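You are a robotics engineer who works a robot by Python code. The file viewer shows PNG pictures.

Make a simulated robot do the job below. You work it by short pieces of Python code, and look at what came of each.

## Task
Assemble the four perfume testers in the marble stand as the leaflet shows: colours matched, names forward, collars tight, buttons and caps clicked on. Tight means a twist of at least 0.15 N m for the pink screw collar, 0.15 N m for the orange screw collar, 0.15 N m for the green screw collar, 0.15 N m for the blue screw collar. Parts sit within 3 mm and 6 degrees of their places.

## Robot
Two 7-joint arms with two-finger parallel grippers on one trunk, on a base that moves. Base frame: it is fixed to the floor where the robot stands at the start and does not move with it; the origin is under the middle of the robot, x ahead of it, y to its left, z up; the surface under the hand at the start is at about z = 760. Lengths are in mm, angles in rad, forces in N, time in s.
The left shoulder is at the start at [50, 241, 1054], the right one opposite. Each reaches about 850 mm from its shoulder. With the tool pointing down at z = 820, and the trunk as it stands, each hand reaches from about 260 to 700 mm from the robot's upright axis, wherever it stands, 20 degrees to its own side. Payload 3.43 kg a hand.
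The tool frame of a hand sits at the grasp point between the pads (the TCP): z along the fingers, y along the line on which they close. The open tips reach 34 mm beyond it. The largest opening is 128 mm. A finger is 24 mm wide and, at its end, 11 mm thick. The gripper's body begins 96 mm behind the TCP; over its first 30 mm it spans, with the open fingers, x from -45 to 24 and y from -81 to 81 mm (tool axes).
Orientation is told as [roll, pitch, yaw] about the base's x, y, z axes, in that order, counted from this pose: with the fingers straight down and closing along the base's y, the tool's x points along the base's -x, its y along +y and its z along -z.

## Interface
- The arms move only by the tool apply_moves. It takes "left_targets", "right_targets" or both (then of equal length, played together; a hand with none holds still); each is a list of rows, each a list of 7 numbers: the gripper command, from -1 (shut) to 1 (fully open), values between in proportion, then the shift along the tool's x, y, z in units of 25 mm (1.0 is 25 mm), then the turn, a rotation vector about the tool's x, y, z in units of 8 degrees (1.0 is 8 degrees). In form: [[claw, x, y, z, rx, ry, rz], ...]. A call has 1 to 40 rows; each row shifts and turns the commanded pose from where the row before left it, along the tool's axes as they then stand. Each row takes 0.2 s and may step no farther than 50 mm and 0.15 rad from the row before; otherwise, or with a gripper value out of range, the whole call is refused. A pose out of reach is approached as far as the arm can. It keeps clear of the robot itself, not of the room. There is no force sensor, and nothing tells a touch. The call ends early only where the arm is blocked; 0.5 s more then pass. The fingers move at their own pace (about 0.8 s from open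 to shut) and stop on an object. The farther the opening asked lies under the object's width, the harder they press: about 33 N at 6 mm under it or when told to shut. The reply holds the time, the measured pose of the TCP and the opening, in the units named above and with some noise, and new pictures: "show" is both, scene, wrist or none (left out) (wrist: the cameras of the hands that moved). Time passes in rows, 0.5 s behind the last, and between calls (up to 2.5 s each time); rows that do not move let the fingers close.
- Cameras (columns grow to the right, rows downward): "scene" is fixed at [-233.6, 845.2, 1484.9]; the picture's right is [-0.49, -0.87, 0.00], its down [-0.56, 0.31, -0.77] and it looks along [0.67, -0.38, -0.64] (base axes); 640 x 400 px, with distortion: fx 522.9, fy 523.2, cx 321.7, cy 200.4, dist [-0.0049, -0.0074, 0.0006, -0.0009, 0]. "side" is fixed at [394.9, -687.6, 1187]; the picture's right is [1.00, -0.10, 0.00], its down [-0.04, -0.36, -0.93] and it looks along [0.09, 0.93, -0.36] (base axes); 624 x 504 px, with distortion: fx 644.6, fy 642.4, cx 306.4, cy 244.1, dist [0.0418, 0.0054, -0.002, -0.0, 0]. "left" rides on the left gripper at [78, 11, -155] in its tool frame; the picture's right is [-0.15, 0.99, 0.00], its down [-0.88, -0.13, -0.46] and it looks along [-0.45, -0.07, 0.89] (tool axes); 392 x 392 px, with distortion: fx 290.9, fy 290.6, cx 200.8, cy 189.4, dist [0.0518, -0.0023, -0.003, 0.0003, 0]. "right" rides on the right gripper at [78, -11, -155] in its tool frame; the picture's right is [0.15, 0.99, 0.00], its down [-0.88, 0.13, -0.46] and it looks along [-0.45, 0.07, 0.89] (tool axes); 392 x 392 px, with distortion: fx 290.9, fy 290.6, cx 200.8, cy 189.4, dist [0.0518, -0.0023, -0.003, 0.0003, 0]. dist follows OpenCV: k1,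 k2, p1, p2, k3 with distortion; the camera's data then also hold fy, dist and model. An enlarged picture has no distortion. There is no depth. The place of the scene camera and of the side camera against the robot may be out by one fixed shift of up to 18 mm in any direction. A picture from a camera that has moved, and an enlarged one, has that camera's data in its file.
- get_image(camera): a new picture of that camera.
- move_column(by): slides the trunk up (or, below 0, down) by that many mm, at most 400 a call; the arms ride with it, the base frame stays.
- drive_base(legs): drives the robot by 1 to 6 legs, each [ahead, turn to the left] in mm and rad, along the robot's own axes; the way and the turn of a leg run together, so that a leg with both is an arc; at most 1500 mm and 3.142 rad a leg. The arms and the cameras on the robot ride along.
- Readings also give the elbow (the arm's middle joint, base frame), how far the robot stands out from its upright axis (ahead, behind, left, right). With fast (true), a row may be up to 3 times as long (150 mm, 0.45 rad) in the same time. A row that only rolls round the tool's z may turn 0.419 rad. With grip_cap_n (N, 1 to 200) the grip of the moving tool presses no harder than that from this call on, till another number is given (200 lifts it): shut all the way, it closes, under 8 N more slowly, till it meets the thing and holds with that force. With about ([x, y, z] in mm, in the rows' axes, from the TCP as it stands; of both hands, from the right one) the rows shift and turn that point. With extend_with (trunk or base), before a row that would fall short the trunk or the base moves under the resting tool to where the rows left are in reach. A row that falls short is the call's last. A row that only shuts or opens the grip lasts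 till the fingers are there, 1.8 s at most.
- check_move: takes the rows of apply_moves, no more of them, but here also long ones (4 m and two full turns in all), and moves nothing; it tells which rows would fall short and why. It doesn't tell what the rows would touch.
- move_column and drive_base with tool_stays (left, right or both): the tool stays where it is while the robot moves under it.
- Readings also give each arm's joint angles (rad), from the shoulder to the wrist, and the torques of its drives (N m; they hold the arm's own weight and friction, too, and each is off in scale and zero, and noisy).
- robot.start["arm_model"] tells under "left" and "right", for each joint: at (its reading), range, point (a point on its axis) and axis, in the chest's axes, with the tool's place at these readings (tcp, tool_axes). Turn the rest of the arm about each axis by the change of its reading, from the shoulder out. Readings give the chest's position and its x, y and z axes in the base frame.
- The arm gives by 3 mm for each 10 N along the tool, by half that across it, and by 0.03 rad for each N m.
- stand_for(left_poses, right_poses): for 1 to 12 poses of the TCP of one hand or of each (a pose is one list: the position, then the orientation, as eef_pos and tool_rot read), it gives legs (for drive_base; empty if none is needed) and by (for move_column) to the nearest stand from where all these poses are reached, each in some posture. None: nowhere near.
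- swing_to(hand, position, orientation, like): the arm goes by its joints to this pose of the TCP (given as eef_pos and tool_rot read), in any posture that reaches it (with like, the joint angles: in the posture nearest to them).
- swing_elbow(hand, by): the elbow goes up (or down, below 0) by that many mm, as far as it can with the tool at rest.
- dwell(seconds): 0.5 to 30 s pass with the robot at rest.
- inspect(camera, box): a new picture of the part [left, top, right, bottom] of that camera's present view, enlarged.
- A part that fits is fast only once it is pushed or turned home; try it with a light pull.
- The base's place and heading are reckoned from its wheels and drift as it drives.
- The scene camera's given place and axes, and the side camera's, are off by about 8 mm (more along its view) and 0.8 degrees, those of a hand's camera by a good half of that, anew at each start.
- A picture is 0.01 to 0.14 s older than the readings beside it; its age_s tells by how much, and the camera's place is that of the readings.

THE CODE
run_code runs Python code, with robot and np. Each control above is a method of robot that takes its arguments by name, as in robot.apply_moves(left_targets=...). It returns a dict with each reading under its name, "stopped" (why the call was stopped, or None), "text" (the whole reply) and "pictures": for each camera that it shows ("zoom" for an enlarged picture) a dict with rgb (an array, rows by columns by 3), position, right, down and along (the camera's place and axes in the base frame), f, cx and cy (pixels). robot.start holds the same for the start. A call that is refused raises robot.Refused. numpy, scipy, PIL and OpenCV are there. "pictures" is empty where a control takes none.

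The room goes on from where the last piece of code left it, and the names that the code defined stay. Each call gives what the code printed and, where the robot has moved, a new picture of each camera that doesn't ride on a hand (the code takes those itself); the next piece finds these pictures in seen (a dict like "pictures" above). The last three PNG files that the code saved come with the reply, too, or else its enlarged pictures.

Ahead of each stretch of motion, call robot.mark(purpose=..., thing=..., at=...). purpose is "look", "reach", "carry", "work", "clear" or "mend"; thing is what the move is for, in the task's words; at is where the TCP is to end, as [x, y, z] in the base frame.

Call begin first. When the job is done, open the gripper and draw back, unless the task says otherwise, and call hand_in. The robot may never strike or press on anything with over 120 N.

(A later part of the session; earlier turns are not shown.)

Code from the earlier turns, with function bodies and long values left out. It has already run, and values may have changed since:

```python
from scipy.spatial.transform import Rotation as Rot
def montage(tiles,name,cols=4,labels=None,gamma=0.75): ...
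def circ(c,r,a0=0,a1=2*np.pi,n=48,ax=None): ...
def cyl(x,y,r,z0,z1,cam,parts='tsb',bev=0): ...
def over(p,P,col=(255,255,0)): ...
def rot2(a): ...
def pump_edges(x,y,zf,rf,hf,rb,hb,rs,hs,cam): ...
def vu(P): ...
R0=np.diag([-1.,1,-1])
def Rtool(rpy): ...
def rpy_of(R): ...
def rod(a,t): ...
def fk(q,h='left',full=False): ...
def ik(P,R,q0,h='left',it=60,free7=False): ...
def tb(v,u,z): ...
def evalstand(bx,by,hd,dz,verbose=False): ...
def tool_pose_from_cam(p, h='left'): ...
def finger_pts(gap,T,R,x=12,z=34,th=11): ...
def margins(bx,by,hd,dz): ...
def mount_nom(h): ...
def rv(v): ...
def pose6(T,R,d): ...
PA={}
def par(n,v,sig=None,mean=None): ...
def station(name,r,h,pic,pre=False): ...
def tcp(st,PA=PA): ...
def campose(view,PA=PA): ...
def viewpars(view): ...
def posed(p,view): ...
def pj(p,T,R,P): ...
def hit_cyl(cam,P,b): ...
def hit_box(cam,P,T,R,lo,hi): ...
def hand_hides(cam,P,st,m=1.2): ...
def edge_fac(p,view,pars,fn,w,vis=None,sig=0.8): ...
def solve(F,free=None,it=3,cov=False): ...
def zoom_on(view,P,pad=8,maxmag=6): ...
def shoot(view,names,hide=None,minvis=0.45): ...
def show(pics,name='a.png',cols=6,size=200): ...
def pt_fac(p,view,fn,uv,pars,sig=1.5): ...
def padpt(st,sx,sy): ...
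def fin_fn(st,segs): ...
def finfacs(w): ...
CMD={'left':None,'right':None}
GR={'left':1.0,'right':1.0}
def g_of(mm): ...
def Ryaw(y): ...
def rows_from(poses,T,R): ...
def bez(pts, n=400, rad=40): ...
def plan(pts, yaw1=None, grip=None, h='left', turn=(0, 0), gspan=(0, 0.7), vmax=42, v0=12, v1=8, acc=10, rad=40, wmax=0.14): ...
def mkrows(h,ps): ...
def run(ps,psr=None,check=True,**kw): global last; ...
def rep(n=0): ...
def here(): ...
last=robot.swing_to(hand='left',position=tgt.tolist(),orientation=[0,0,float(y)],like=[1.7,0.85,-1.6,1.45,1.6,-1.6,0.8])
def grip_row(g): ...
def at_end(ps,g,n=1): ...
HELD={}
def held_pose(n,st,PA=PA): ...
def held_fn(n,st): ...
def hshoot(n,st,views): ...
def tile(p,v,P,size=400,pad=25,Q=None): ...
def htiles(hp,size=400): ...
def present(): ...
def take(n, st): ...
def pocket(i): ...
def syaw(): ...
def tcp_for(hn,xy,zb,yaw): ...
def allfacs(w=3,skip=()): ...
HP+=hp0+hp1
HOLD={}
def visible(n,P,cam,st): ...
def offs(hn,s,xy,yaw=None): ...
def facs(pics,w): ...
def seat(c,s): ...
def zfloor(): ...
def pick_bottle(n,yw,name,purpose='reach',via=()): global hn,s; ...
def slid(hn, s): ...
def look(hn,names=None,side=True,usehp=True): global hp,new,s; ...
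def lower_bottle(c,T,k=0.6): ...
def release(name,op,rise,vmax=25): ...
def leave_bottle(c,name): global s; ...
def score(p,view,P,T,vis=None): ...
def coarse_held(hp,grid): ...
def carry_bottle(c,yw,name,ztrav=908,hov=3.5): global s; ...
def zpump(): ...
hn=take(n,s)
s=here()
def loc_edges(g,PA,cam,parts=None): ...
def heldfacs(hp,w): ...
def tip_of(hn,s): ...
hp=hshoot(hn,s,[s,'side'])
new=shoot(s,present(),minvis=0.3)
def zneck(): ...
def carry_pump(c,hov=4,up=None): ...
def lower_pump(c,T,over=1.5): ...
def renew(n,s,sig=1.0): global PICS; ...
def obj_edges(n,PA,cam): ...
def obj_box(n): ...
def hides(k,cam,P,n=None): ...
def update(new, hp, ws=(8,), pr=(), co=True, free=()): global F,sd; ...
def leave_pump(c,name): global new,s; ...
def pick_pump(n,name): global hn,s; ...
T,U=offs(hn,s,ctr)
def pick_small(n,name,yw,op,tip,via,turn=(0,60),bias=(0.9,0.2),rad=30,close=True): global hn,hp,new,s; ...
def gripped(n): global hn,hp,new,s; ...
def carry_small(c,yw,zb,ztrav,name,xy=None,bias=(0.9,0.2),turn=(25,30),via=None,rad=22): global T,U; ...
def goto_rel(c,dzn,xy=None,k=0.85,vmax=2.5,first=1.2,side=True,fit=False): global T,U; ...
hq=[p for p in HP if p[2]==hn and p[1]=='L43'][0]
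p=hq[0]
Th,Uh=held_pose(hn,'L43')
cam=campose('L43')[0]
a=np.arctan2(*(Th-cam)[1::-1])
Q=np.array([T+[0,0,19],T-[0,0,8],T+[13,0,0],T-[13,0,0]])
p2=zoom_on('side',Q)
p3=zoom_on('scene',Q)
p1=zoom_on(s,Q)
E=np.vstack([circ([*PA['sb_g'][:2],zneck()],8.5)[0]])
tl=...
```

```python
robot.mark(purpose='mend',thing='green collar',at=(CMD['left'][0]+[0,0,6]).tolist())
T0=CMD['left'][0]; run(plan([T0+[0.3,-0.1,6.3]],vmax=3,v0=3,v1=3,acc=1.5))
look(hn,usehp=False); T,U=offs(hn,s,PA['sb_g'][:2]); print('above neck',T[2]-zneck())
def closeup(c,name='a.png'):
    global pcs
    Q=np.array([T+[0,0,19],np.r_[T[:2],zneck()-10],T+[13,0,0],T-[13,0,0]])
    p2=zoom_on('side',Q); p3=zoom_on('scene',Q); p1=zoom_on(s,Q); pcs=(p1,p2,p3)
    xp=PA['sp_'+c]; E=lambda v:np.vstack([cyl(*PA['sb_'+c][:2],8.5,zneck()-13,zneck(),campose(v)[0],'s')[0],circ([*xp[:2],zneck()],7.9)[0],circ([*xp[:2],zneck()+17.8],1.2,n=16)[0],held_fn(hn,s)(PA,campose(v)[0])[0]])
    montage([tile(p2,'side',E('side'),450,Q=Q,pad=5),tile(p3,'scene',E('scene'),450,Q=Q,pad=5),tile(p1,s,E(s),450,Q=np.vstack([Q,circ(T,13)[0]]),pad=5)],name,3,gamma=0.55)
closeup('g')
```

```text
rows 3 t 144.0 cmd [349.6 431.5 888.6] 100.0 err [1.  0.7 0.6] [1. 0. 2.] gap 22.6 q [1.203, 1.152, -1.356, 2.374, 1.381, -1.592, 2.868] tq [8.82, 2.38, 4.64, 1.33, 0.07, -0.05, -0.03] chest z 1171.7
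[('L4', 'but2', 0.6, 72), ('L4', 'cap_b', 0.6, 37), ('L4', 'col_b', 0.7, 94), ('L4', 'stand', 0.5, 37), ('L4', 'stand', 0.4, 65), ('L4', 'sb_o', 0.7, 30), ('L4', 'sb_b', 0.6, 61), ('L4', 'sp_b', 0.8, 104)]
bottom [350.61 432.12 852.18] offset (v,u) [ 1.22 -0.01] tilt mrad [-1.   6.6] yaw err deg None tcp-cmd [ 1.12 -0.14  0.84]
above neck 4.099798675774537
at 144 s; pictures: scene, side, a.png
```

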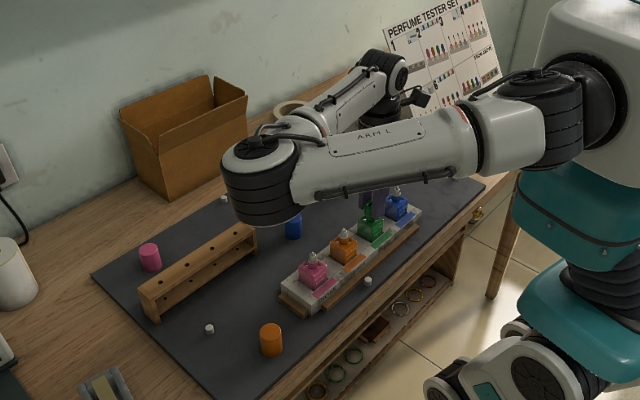

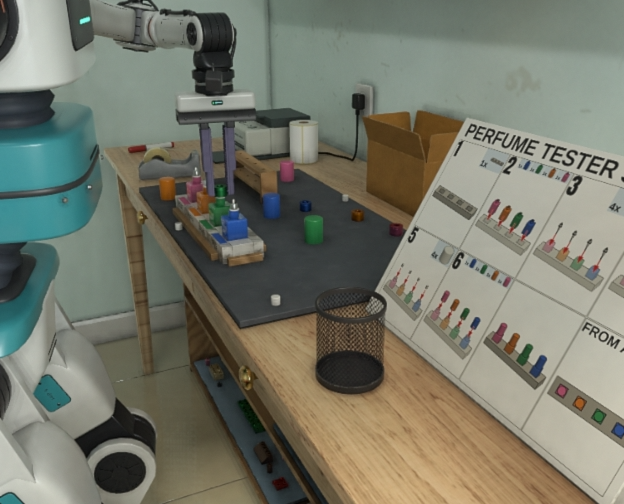

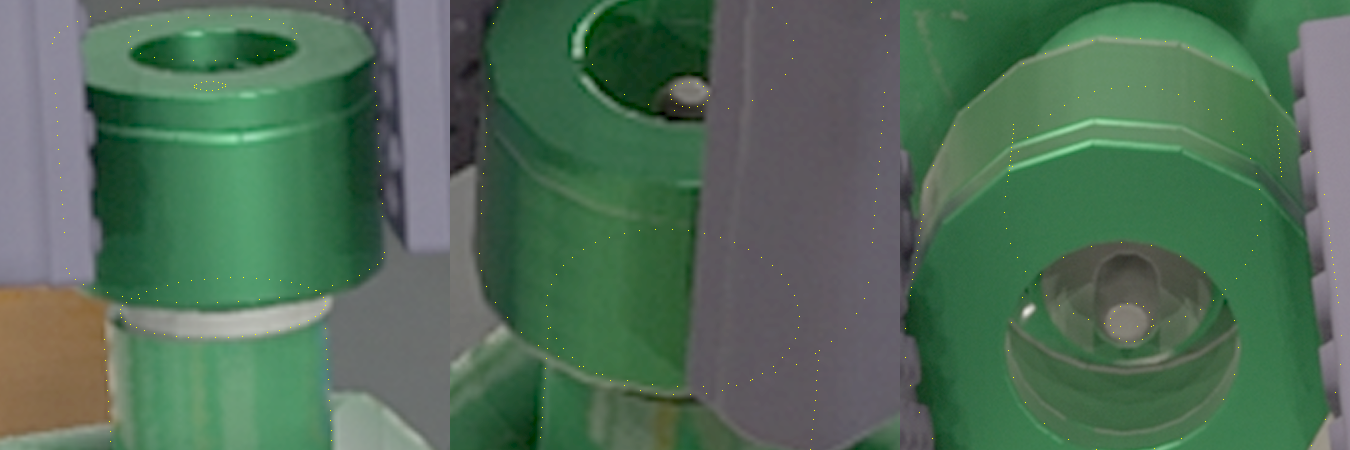

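```python
robot.mark(purpose='carry',thing='green collar',at=[*PA['sb_g'][:2],876])
def step(c,dzn,xy,k=1.0):
    global T,U
    T0=CMD['left'][0]; d=k*(xy-T[:2]); dz=zneck()+dzn-T[2]; n=max(1,int(np.ceil(abs(dz)/2.2)))
    run([(T0+[*d,dz*(i+1)/n],CMD['left'][1],GR['left']) for i in range(n)])
    look(hn,usehp=False); T,U=offs(hn,s,PA['sb_'+c][:2]); print('above neck',round(T[2]-zneck(),2),'vs pump',rot2(-syaw())@(T[:2]-PA['sp_'+c][:2]))
step('g',2.0,PA['sp_g'][:2]*0.8+PA['sb_g'][:2]*0.2,0.5); closeup('g')
```

```text
rows 1 t 144.5 cmd [349.3 431.5 886.5] 100.0 err [0.5 1.3 1.7] [3. 0. 2.] gap 22.6 q [1.197, 1.155, -1.36, 2.375, 1.374, -1.587, 2.866] tq [7.89, 2.48, 4.21, 1.05, -0.03, 0.07, -0.04] chest z 1171.8
[('L4', 'but2', 0.6, 72), ('L4', 'cap_b', 0.6, 37), ('L4', 'col_b', 0.7, 94), ('L4', 'stand', 0.5, 37), ('L4', 'stand', 0.4, 57), ('L4', 'sb_o', 0.6, 31), ('L4', 'sb_b', 0.7, 63), ('L4', 'sp_b', 0.9, 108)]
bottom [349.43 432.66 850.3 ] offset (v,u) [0.25 0.87] tilt mrad [-0.4  7.1] yaw err deg None tcp-cmd [0.25 0.4  1.06]
above neck 2.22 vs pump [-0.59  0.62]
at 145 s; pictures: scene, side, a.png
```

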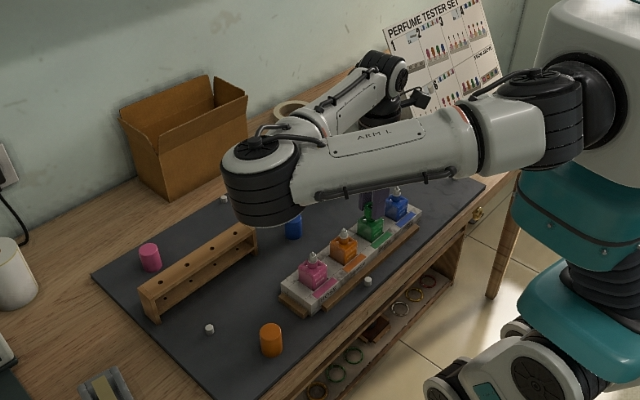

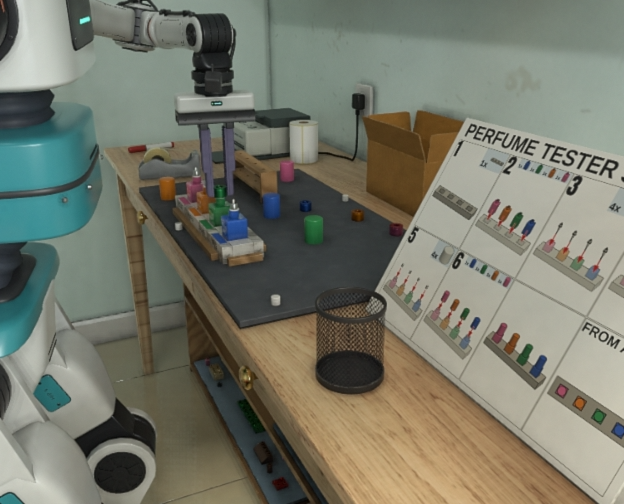

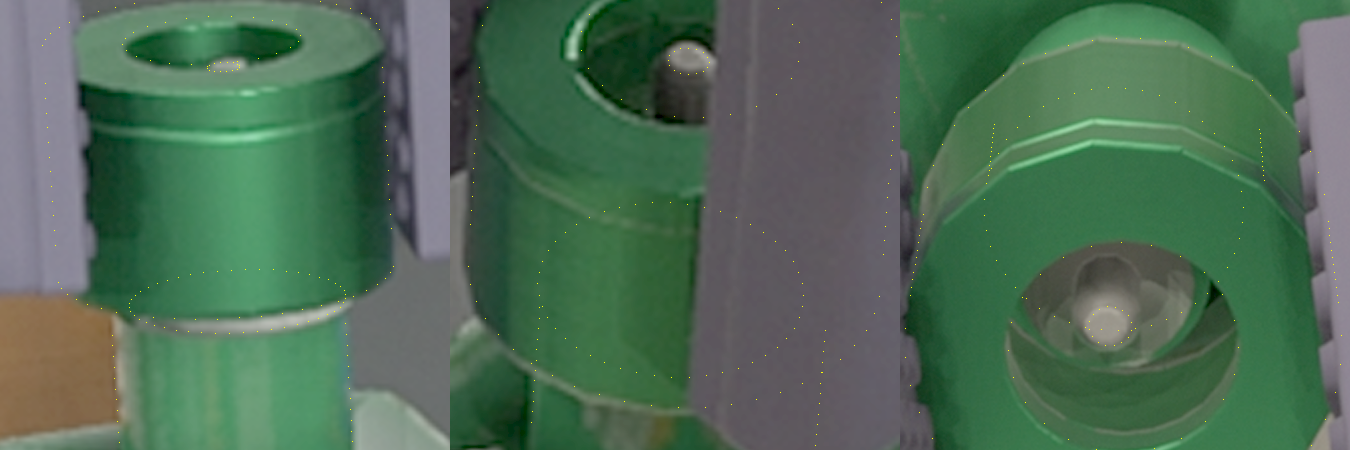

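```python
step('g',0.8,PA['sp_g'][:2]*0.55+PA['sb_g'][:2]*0.45,0.9); closeup('g')
```

```text
rows 1 t 145.0 cmd [349.7 430.9 885.1] 100.0 err [1.3 1.  1.3] [ 3. -2.  2.] gap 22.6 q [1.194, 1.152, -1.363, 2.372, 1.368, -1.585, 2.866] tq [8.33, 1.76, 4.48, 0.98, 0.15, -0.04, -0.04] chest z 1171.8
[('L4', 'but2', 0.7, 72), ('L4', 'cap_b', 0.6, 36), ('L4', 'col_b', 0.7, 94), ('L4', 'stand', 0.5, 35), ('L4', 'stand', 0.4, 57), ('L4', 'sb_o', 0.7, 29), ('L4', 'sb_b', 0.8, 64), ('L4', 'sp_b', 0.8, 108)]
bottom [350.3  432.18 848.23] offset (v,u) [0.95 0.14] tilt mrad [0.3 6.1] yaw err deg None tcp-cmd [0.77 0.45 0.41]
above neck 0.15 vs pump [ 0.1  -0.11]
at 145 s; pictures: scene, side, a.png
```

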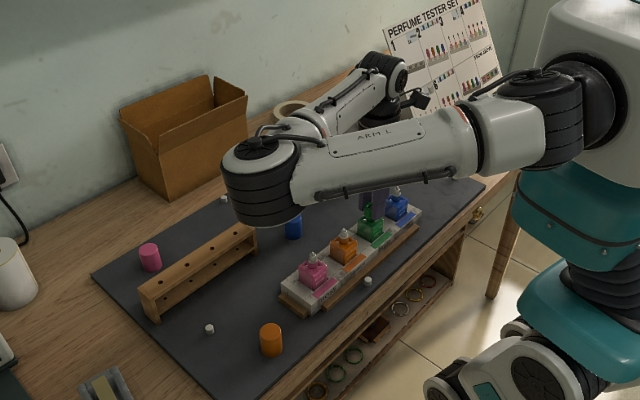

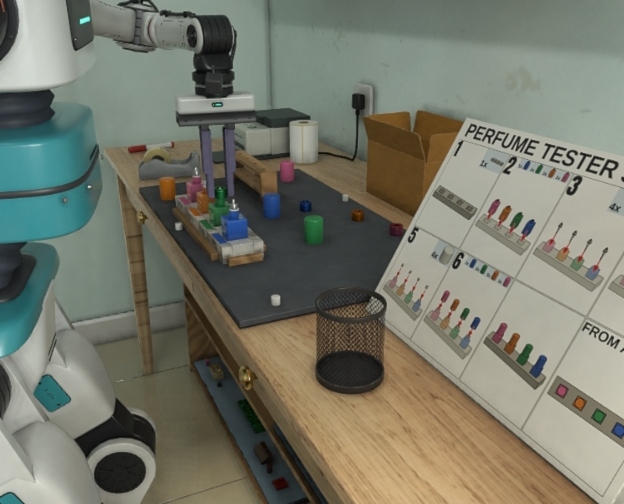

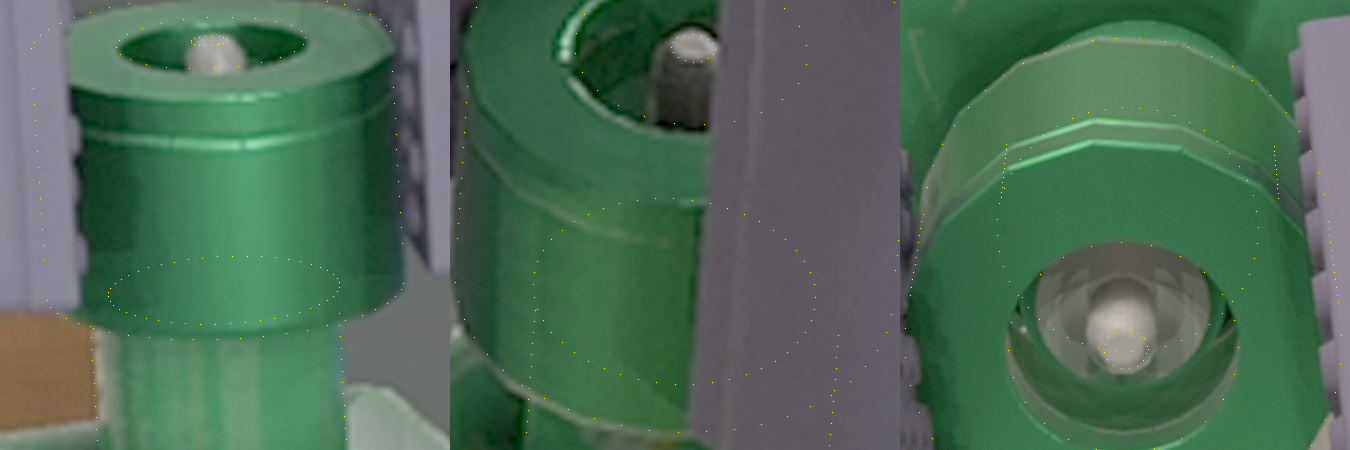

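```python
T0=CMD['left'][0]; d=rot2(syaw())@[-0.5,-0.05]; y=CMD['left'][1]
run([(T0+[*d,-z],y,-1) for z in (0.3,1.5,3.0,4.5)])
look(hn,usehp=False); T,U=offs(hn,s,PA['sb_g'][:2]); print('above neck',round(T[2]-zneck(),2)); closeup('g')
```

```text
rows 4 t 146.0 cmd [349.3 430.7 880.6] 100.0 err [ 0.7 -0.4  0.7] [ 3. -2.  2.] gap 22.6 q [1.183, 1.148, -1.368, 2.372, 1.354, -1.578, 2.869] tq [7.99, 2.22, 4.45, 1.24, -0.03, 0.07, -0.04] chest z 1171.8
[('L4', 'but2', 0.6, 72), ('L4', 'cap_b', 0.5, 34), ('L4', 'col_b', 0.7, 86), ('L4', 'stand', 0.6, 35), ('L4', 'stand', 0.4, 57), ('L4', 'sb_o', 0.7, 24), ('L4', 'sb_b', 0.8, 63), ('L4', 'sp_b', 0.8, 103), ('L4', 'sp_g', 0.6, 36)]
bottom [349.59 431.46 844.45] offset (v,u) [ 0.04 -0.33] tilt mrad [-0.5  6. ] yaw err deg None tcp-cmd [ 0.48 -0.08  1.13]
above neck -3.63
at 146 s; pictures: scene, side, a.png
```

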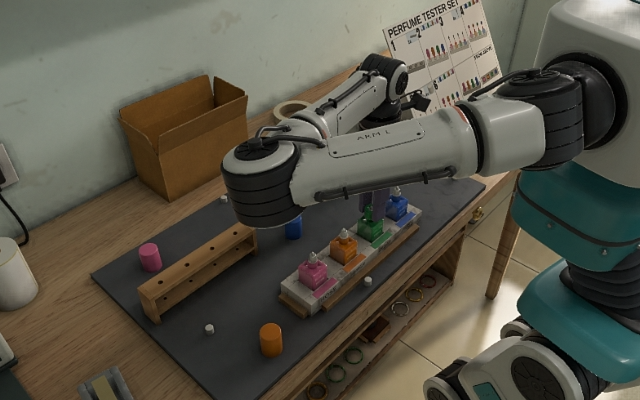

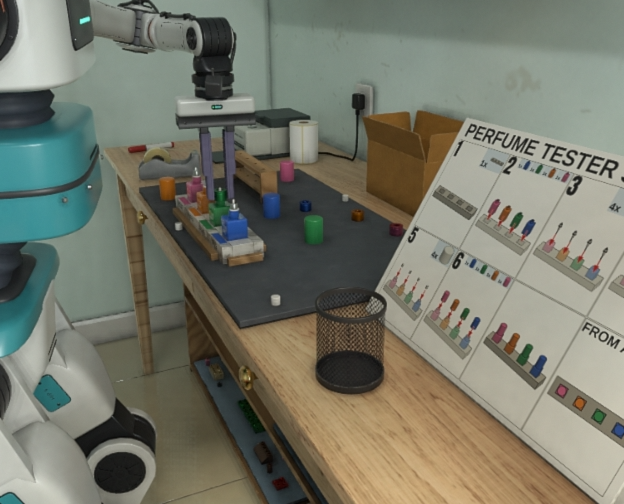

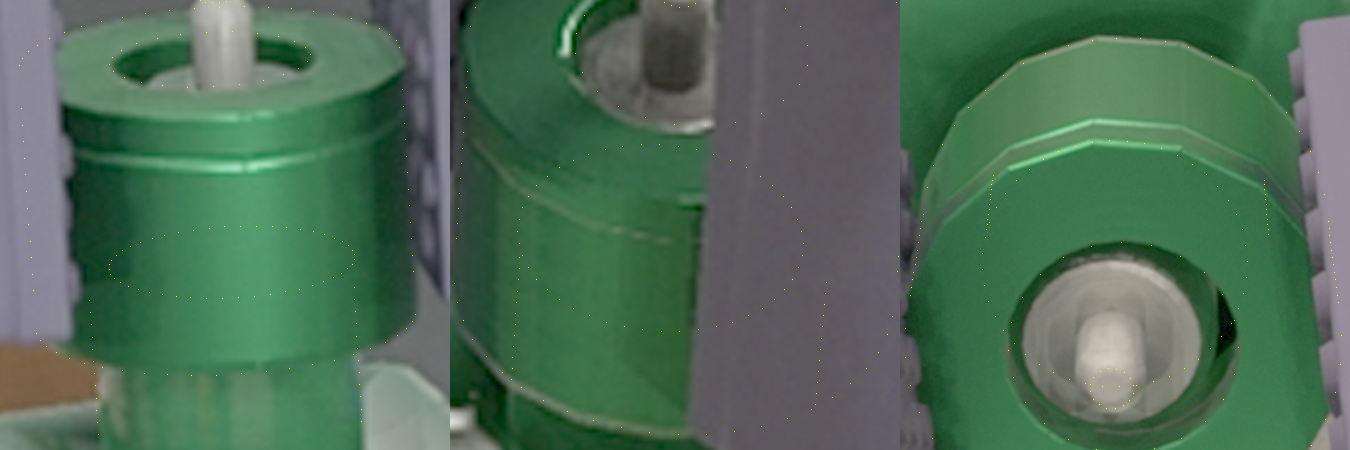

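```python
T0=CMD['left'][0]; d=rot2(syaw())@[0.2,0.15]; y=CMD['left'][1]
run([(T0+[*d,-z],y,-1) for z in (1.5,3.2,5.0,6.8)])
look(hn,usehp=False); T,U=offs(hn,s,PA['sb_g'][:2]); print('above neck',round(T[2]-zneck(),2)); closeup('g')
```

```text
rows 4 t 147.0 cmd [349.4 430.9 873.8] 100.0 err [1.2 0.4 5.4] [ 0. -4.  2.] gap 22.6 q [1.173, 1.148, -1.374, 2.367, 1.339, -1.571, 2.868] tq [6.16, 1.75, 2.98, 0.63, -0.42, 0.06, -0.01] chest z 1172.0
[('L5', 'but2', 0.6, 72), ('L5', 'cap_b', 0.6, 33), ('L5', 'col_b', 0.7, 81), ('L5', 'stand', 0.6, 34), ('L5', 'stand', 0.4, 56), ('L5', 'sb_o', 0.7, 20), ('L5', 'sb_b', 0.8, 62), ('L5', 'sp_b', 0.9, 107), ('L5', 'sp_g', 0.9, 65)]
bottom [349.62 431.9  840.63] offset (v,u) [0.21 0.08] tilt mrad [-1.4  4.5] yaw err deg None tcp-cmd [0.34 0.1  4.11]
above neck -7.45
at 147 s; pictures: scene, side, a.png
```

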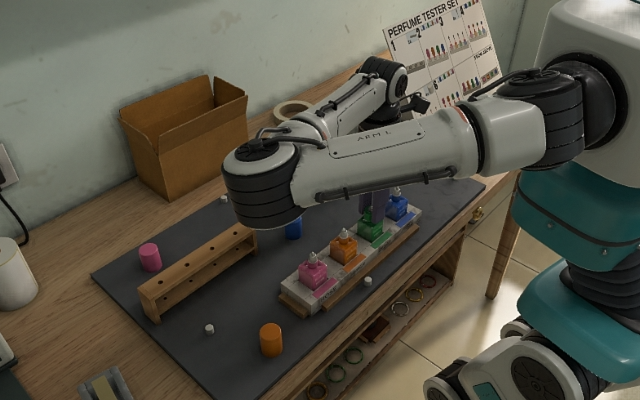

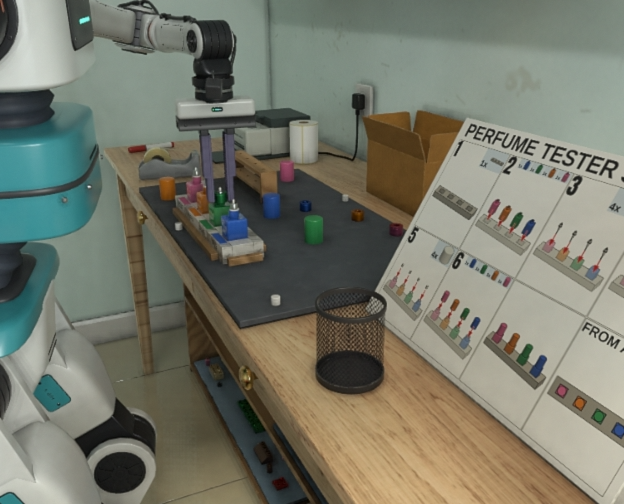

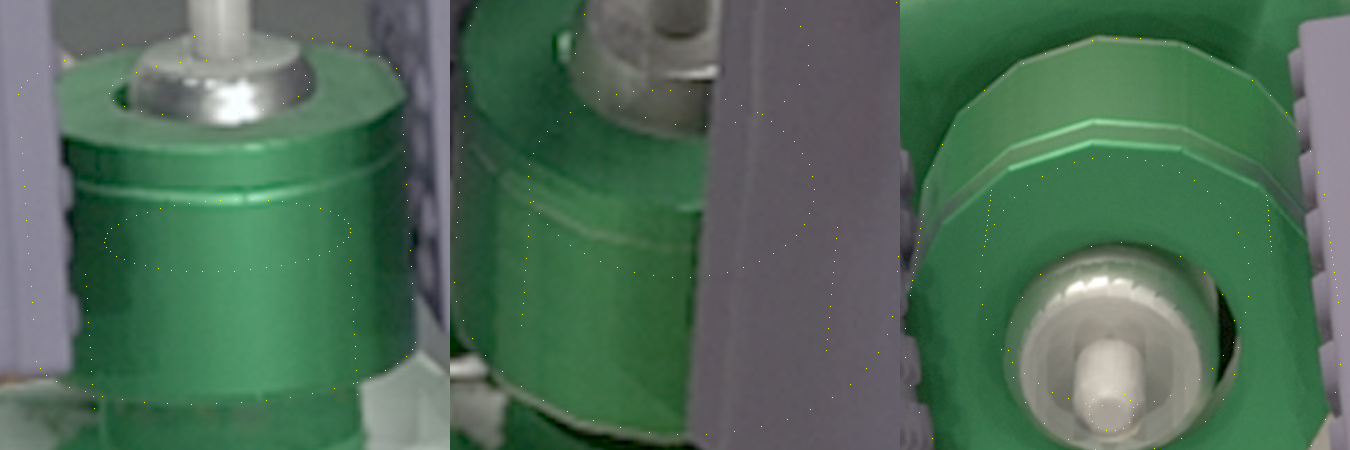

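```python
def screw(deg,feed,w=0.14,ease=(True,True),**kw):
    T0,y0=CMD['left']; h=np.r_[PA[hn][:2],0]; Rz=lambda a:Rot.from_euler('z',a).as_matrix(); ax=T0+Rz(y0)@h
    A=np.radians(deg); n=max(1,int(np.ceil(abs(A)/w+0.5*sum(ease)))); wt=np.ones(n)
    if n>2:
        if ease[0]: wt[0]=0.5
        if ease[1]: wt[-1]=0.5
    f=np.cumsum(wt)/wt.sum()
    run([(ax-Rz(y0-A*k)@h-[0,0,feed*k],y0-A*k,GR['left']) for k in f],**kw)
def status(c,pic=True):
    global T,U
    look(hn,usehp=False); T,U=offs(hn,s,PA['sb_'+c][:2]); print('above neck',round(T[2]-zneck(),2),'tq7',last['left_joint torques'][6]); 
    if pic: closeup(c)
robot.mark(purpose='work',thing='green collar',at=[*PA['sb_g'][:2],873])
screw(120,0.5); status('g')
```

```text
rows 16 t 150.7 cmd [348.6 432.  873.3] -20.0 err [0.3 1.1 5.3] [-5. -3.  0.] gap 22.6 q [1.271, 1.166, -1.475, 2.37, 1.361, -1.525, 0.771] tq [7.09, 1.73, 3.35, 0.14, -0.47, -0.01, -0.08] chest z 1168.9
[('L5', 'but2', 1.0, 46), ('L5', 'cap_b', 0.4, 65), ('L5', 'stand', 0.6, 59), ('L5', 'stand', 0.8, 50), ('L5', 'stand', 0.8, 34), ('L5', 'sb_o', 0.6, 60), ('L5', 'sp_g', 1.0, 50), ('L5', 'sp_o', 0.7, 108)]
bottom [350.18 431.63 839.88] offset (v,u) [ 0.66 -0.35] tilt mrad [6.6 2.4] yaw err deg None tcp-cmd [0.89 0.04 3.86]
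above neck -8.2 tq7 -0.08
at 151 s; pictures: scene, side, a.png
```

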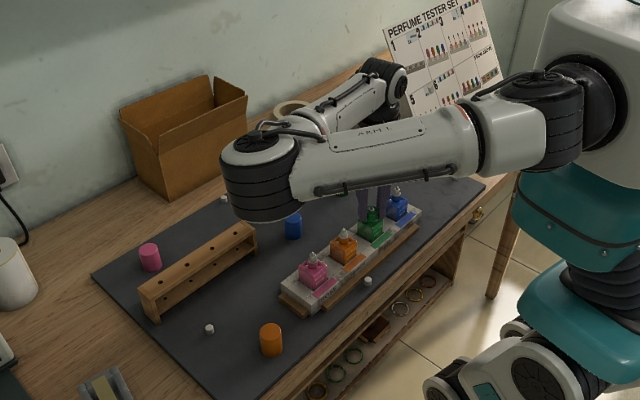

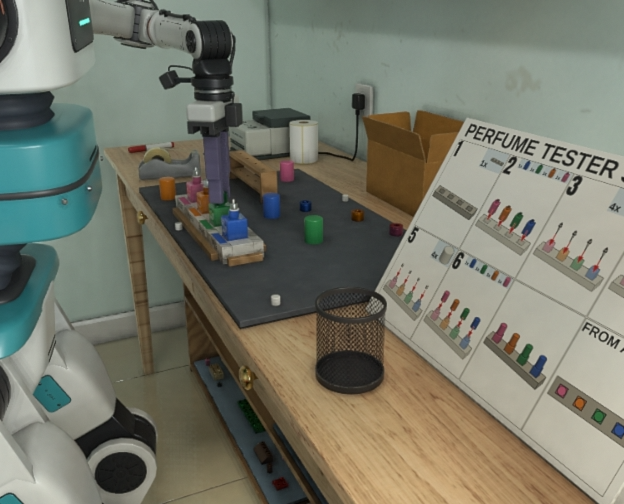

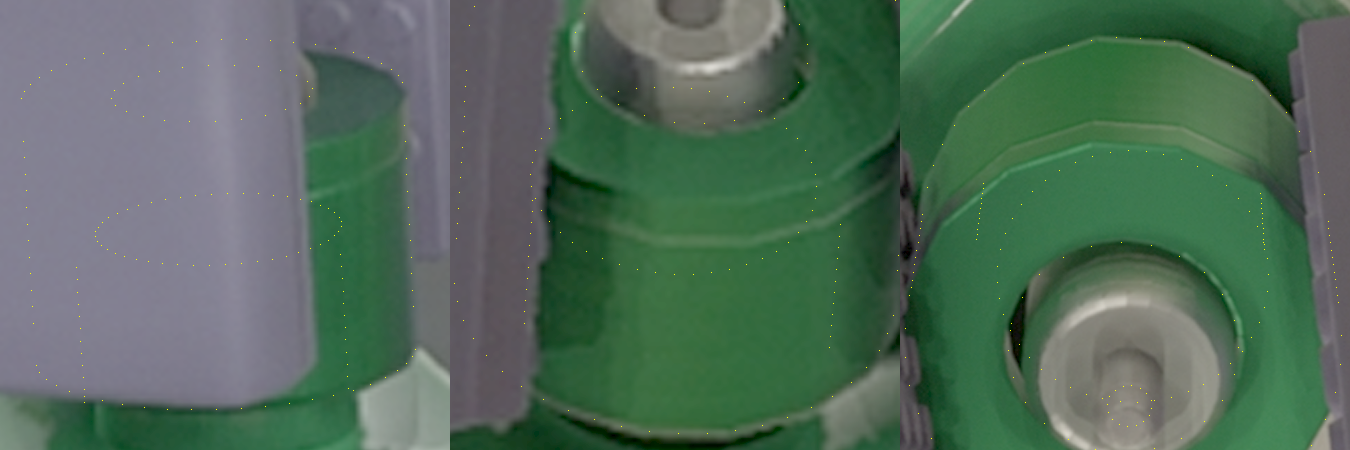

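```python
screw(130,0.0,grip_cap_n=16); status('g')
```

```text
rows 18 t 154.5 cmd [350.  432.1 873.3] -150.0 err [ 0.2 -0.1  3.9] [5. 1. 3.] gap 22.7 q [1.361, 1.166, -1.571, 2.368, 1.375, -1.492, -1.487] tq [6.74, 1.78, 3.48, 1.04, -0.14, -0.08, -0.03] chest z 1168.5
[('L5', 'but2', 0.6, 65), ('L5', 'stand', 0.4, 38), ('L5', 'stand', 0.4, 58), ('L5', 'sb_o', 0.8, 59), ('L5', 'sb_b', 0.7, 49), ('L5', 'sp_b', 0.7, 115), ('L5', 'sp_g', 1.3, 50), ('L5', 'sp_o', 0.7, 111)]
bottom [349.93 431.72 839.45] offset (v,u) [ 0.45 -0.19] tilt mrad [-7.5 -0.9] yaw err deg None tcp-cmd [0.53 0.11 3.43]
above neck -8.63 tq7 -0.03
at 154 s; pictures: scene, side, a.png
```

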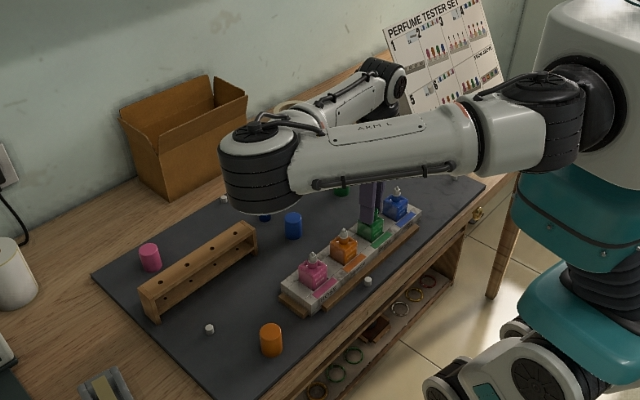

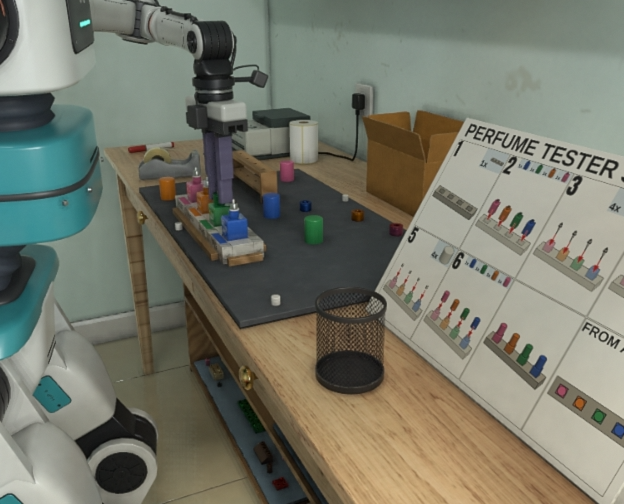

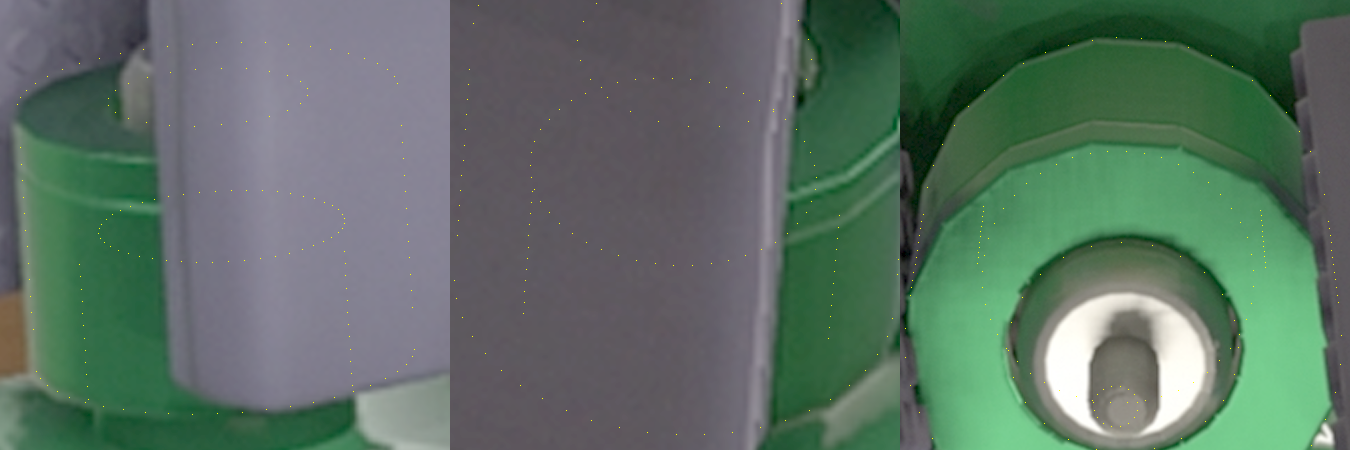

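```python
screw(80,0.0); status('g'); print(last['text'])
```

```text
rows 11 t 157.0 cmd [349.8 431.1 873.3] -230.0 err [ 0.8 -0.3  3.3] [ 2. -1.  0.] gap 22.7 q [1.372, 1.154, -1.602, 2.363, 1.365, -1.48, -2.878] tq [7.6, 0.51, 3.27, 0.78, -0.19, 0.1, -0.08] chest z 1173.0
[('L5', 'cap_b', 0.5, 72), ('L5', 'stand', 0.6, 32), ('L5', 'stand', 0.5, 55), ('L5', 'sb_b', 0.8, 60), ('L5', 'sp_b', 0.5, 91), ('L5', 'sp_g', 1.2, 54)]
bottom [349.89 431.29 839.29] offset (v,u) [ 0.28 -0.58] tilt mrad [-2.   3.6] yaw err deg None tcp-cmd [ 0.7  -0.47  3.27]
above neck -8.79 tq7 -0.08
time: 157.0
left_eef_pos: [350.6, 430.8, 876.6]
left_tool_rot: [0.002, -0.001, 2.269]
left_finger_gap: 22.7
left_joint angles: [1.372, 1.154, -1.602, 2.363, 1.365, -1.48, -2.878]
left_joint torques: [7.6, 0.51, 3.27, 0.78, -0.19, 0.1, -0.08]
left_elbow: [209.5, 692.3, 1144.6]
right_eef_pos: [408.4, -90.9, 1223.2]
right_tool_rot: [0.002, -0.001, 0.082]
right_finger_gap: 128.2
right_joint angles: [2.525, 0.997, -1.766, 1.848, -0.88, 1.998, -2.185]
right_joint torques: [7.01, -6.66, 4.61, -2.5, 0.05, -0.03, -0.06]
right_elbow: [260.8, -310.3, 1324.5]
left joints allow a turn about the tool's z of: [0.0, -5.934]
trunk travel left (down, up): [-341.0, 60.0]
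robot x, y, heading: [60.2, 163.8, 0.08]
stands out: [378.0, 280.0, 574.0, 557.0]
chest position: [61.1, 162.5, 1173.0]
chest axes: [[0.9965, 0.0834, 0.0004], [-0.0834, 0.9965, 0.0002], [-0.0004, -0.0002, 1.0]]
at 157 s; pictures: scene, side, a.png
```

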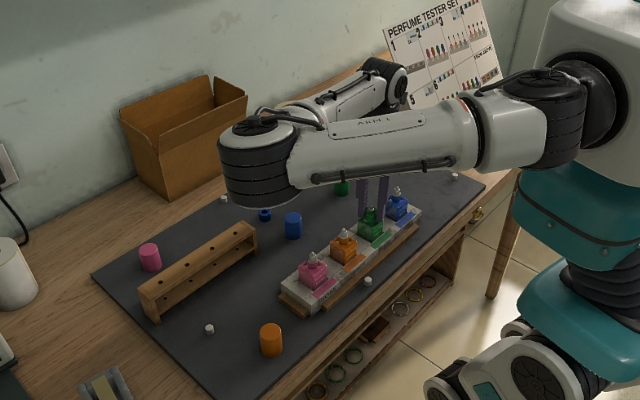

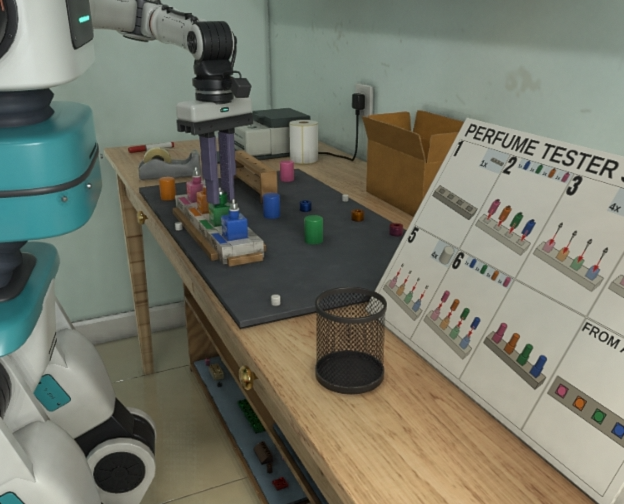

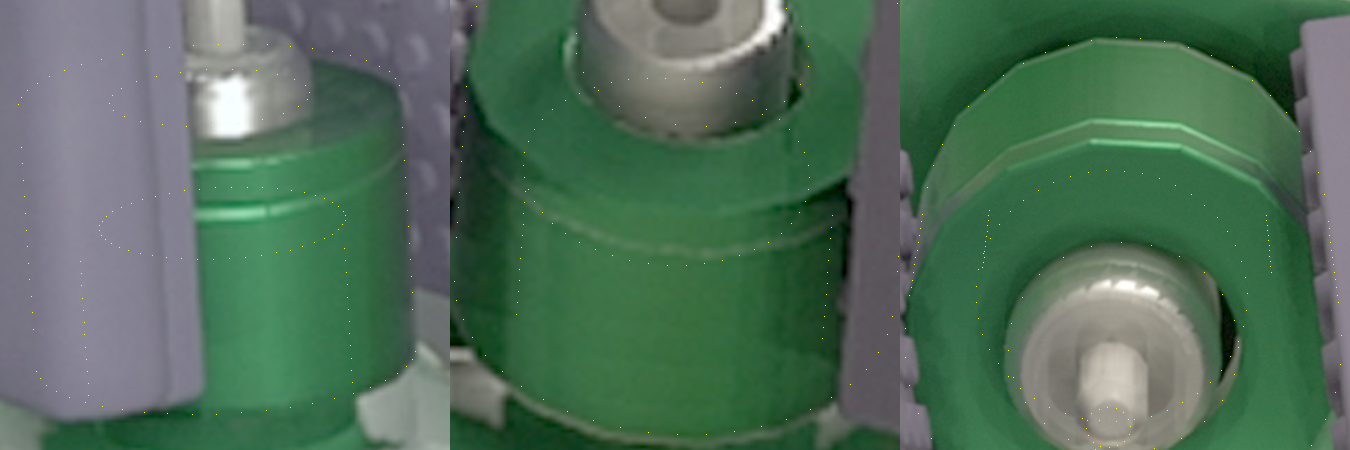

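```python
def rolls(T0,y0,deg,w,g,ease=(True,True)):
    A=np.radians(deg); n=max(1,int(np.ceil(abs(A)/w+0.5*sum(ease)))); wt=np.ones(n)
    if n>2:
        if ease[0]: wt[0]=0.5
        if ease[1]: wt[-1]=0.5
    return [(T0,y0+A*k,g) for k in np.cumsum(wt)/wt.sum()]
def mkrows(h,ps):
    T,y=CMD[h]; r=np.array(rows_from([(p,Ryaw(yy),g) for p,yy,g in ps],T,Ryaw(y))); r[np.abs(r)<1e-9]=0; return r.tolist()
def regrip(back,up,press=1.2,op=38):
    T0,y0=CMD['left']; h=np.r_[PA[hn][:2],0]; ax=T0+Rot.from_euler('z',y0).as_matrix()@h+[0,0,up]; g=g_of(op)
    ps=[(T0+[0,0,up],y0,-1),(T0+[0,0,up],y0,g),(ax,y0,g)]+rolls(ax,y0,back,0.41,g); y1=ps[-1][1]
    ps+=[(ax,y1,-1)]*2
    run(ps)
def turn(deg,down=0,w=0.3):
    T0,y0=CMD['left']; T1=T0-[0,0,down]
    run(([(T1,y0,-1)] if down else [])+rolls(T1,y0,-deg,w,-1))
def reheld(n0):
    # new in-hand pose after a new grip
    global hn,s,new,hp
    s=here(); Tc,_=held_pose(hn,LASTS[0]); hn=n0+'_'+s; HELD[hn]='col'; HOLD[s]=hn
    par(hn,[0,0,-37.3,0,0,0],[1,0.15,0.6,20,20,1]); new=shoot(s,[k for k in present() if k!='sp_'+n0[-1]],minvis=0.3); update(new,[]); Tt,R=tcp(s); x=(R@R0).T@(Tc-Tt); par(hn,[x[0],0,x[2],0,0,0],[1,0.15,0.3,8,8,1])
    hp=hshoot(hn,s,[s]); update(new,hp,pr=[hn])
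LASTS=[s]
regrip(330,2.3); reheld('h_col_g'); T,U=offs(hn,s,PA['sb_g'][:2])
turn(120,1.5); status('g')
```

```text
rows 21 t 162.8 cmd [349.3 431.7 875.6] 100.0 err [0.5 1.2 2.8] [ 0. -2. -3.] gap 24.3 q [1.192, 1.155, -1.398, 2.368, 1.339, -1.559, 2.862] tq [7.93, 2.11, 4.41, 1.38, 0.02, -0.05, -0.01] chest z 1171.3
[('L5', 'but2', 0.6, 72), ('L5', 'cap_b', 0.6, 32), ('L5', 'col_b', 0.7, 82), ('L5', 'stand', 0.5, 35), ('L5', 'stand', 0.4, 55), ('L5', 'sb_o', 0.6, 20), ('L5', 'sb_b', 0.9, 65), ('L5', 'sp_b', 0.8, 111)]
[('L5', 'but2', 0.6, 72), ('L5', 'cap_b', 0.6, 32), ('L5', 'col_b', 0.7, 81), ('L5', 'stand', 0.5, 35), ('L5', 'stand', 0.4, 55), ('L5', 'sb_o', 0.6, 20), ('L5', 'sb_b', 0.8, 63), ('L5', 'sp_b', 0.9, 109), ('L5', 'h_col_g_L54', 0.5, 34)]
h_col_g_L54 [  0.14   0.02 -37.38   2.11   4.65  -0.  ] [0.1  0.06 0.26 6.25 6.39 1.  ]
bottom [349.74 432.22 839.48] offset (v,u) [0.42 0.35] tilt mrad [0.4 3.7] yaw err deg None tcp-cmd [0.45 0.31 1.25]
rows 9 t 165.0 cmd [349.3 431.7 874.1] -20.0 err [ 0.9 -0.5  2.1] [2. 7. 3.] gap 24.5 q [1.241, 1.15, -1.457, 2.361, 1.347, -1.539, 0.777] tq [8.42, 1.29, 4.07, 0.58, -0.29, 0.24, -0.09] chest z 1173.1
[('L5', 'but2', 0.9, 40), ('L5', 'cap_b', 0.4, 65), ('L5', 'stand', 0.7, 59), ('L5', 'stand', 0.8, 51), ('L5', 'stand', 0.8, 36), ('L5', 'sb_o', 0.5, 55), ('L5', 'sp_g', 1.1, 44), ('L5', 'sp_o', 0.6, 106)]
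bottom [350.14 431.68 838.85] offset (v,u) [ 0.64 -0.29] tilt mrad [ 8.5 -7.1] yaw err deg None tcp-cmd [ 0.88 -0.16  2.12]
above neck -9.23 tq7 -0.09
at 165 s; pictures: scene, side, a.png
```

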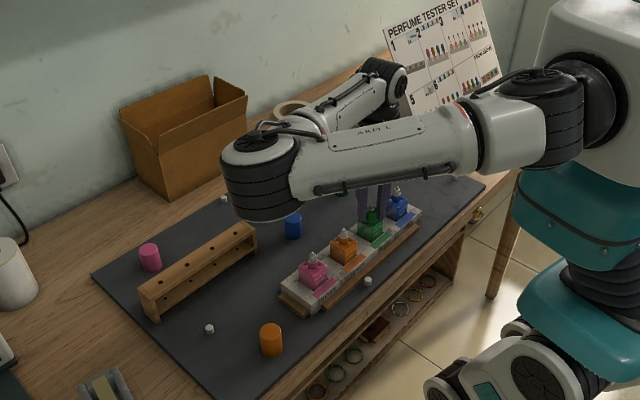

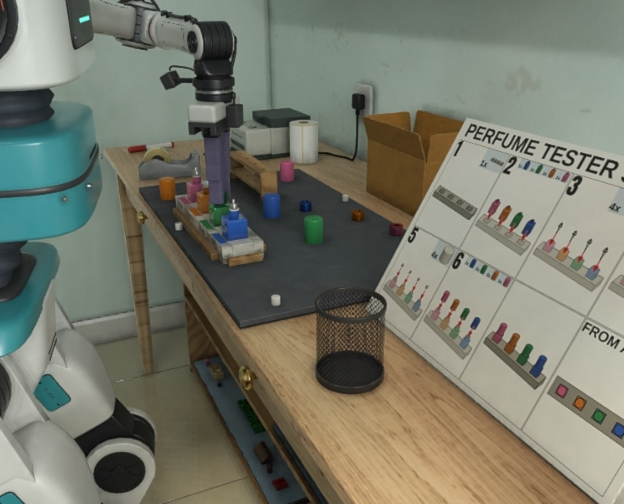

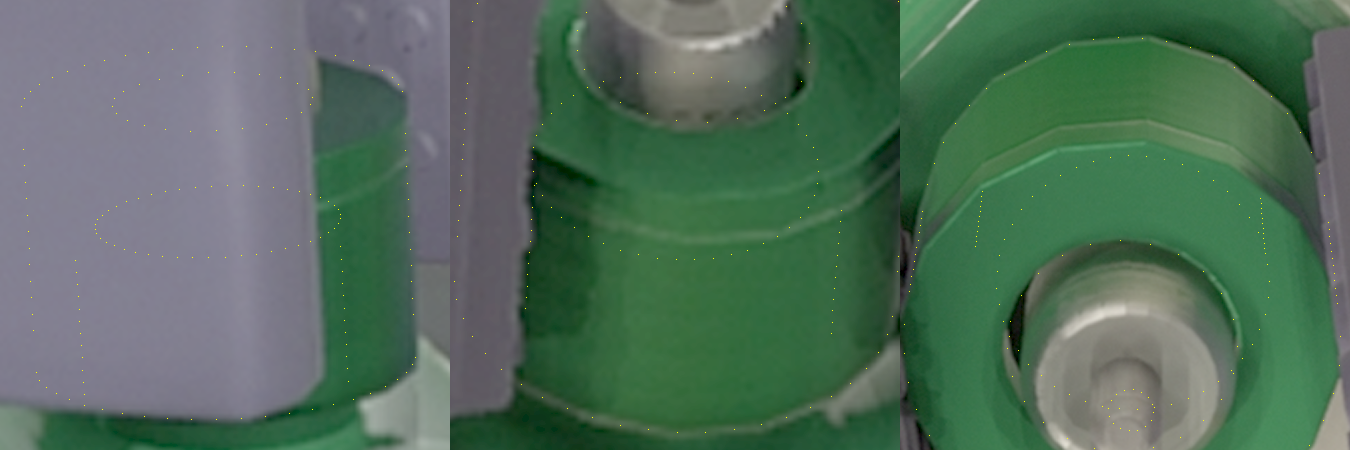

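```python
turn(105,0.4); status('g',False)
if abs(last['left_joint torques'][6])<0.17: turn(105,0.4); status('g',False)
closeup('g')
```

```text
rows 9 t 167.1 cmd [349.3 431.7 873.7] -125.0 err [1.6 1.  3.7] [-3. -2.  3.] gap 24.5 q [1.337, 1.159, -1.557, 2.365, 1.363, -1.499, -1.052] tq [7.89, 1.05, 4.12, 0.53, -0.38, 0.45, -0.08] chest z 1172.4
[('L5', 'but2', 0.8, 68), ('L5', 'stand', 0.4, 54), ('L5', 'stand', 0.4, 38), ('L5', 'stand', 0.7, 41), ('L5', 'sb_o', 0.6, 58), ('L5', 'sb_b', 0.4, 22), ('L5', 'sp_b', 0.6, 116), ('L5', 'sp_g', 1.2, 68), ('L5', 'sp_o', 0.6, 110)]
bottom [349.97 432.23 838.29] offset (v,u) [0.64 0.29] tilt mrad [-1.9 -4.5] yaw err deg None tcp-cmd [0.81 0.55 1.96]
above neck -9.79 tq7 -0.08
rows 9 t 169.2 cmd [349.3 431.7 873.3] -230.0 err [1.3 0.9 3.7] [ 5.  2. -8.] gap 24.5 q [1.408, 1.166, -1.623, 2.367, 1.388, -1.475, -2.894] tq [8.01, 1.82, 4.05, -0.01, -0.41, -0.2, -0.06] chest z 1168.2
[('L5', 'cap_b', 0.6, 72), ('L5', 'stand', 0.5, 31), ('L5', 'stand', 0.5, 54), ('L5', 'sb_o', 0.7, 22), ('L5', 'sb_b', 0.7, 47), ('L5', 'sp_b', 0.9, 90), ('L5', 'sp_g', 0.9, 55)]
bottom [349.47 432.06 838.09] offset (v,u) [0.11 0.28] tilt mrad [1.4 9.6] yaw err deg None tcp-cmd [0.37 0.41 2.16]
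above neck -9.99 tq7 -0.06
at 169 s; pictures: scene, side, a.png
```

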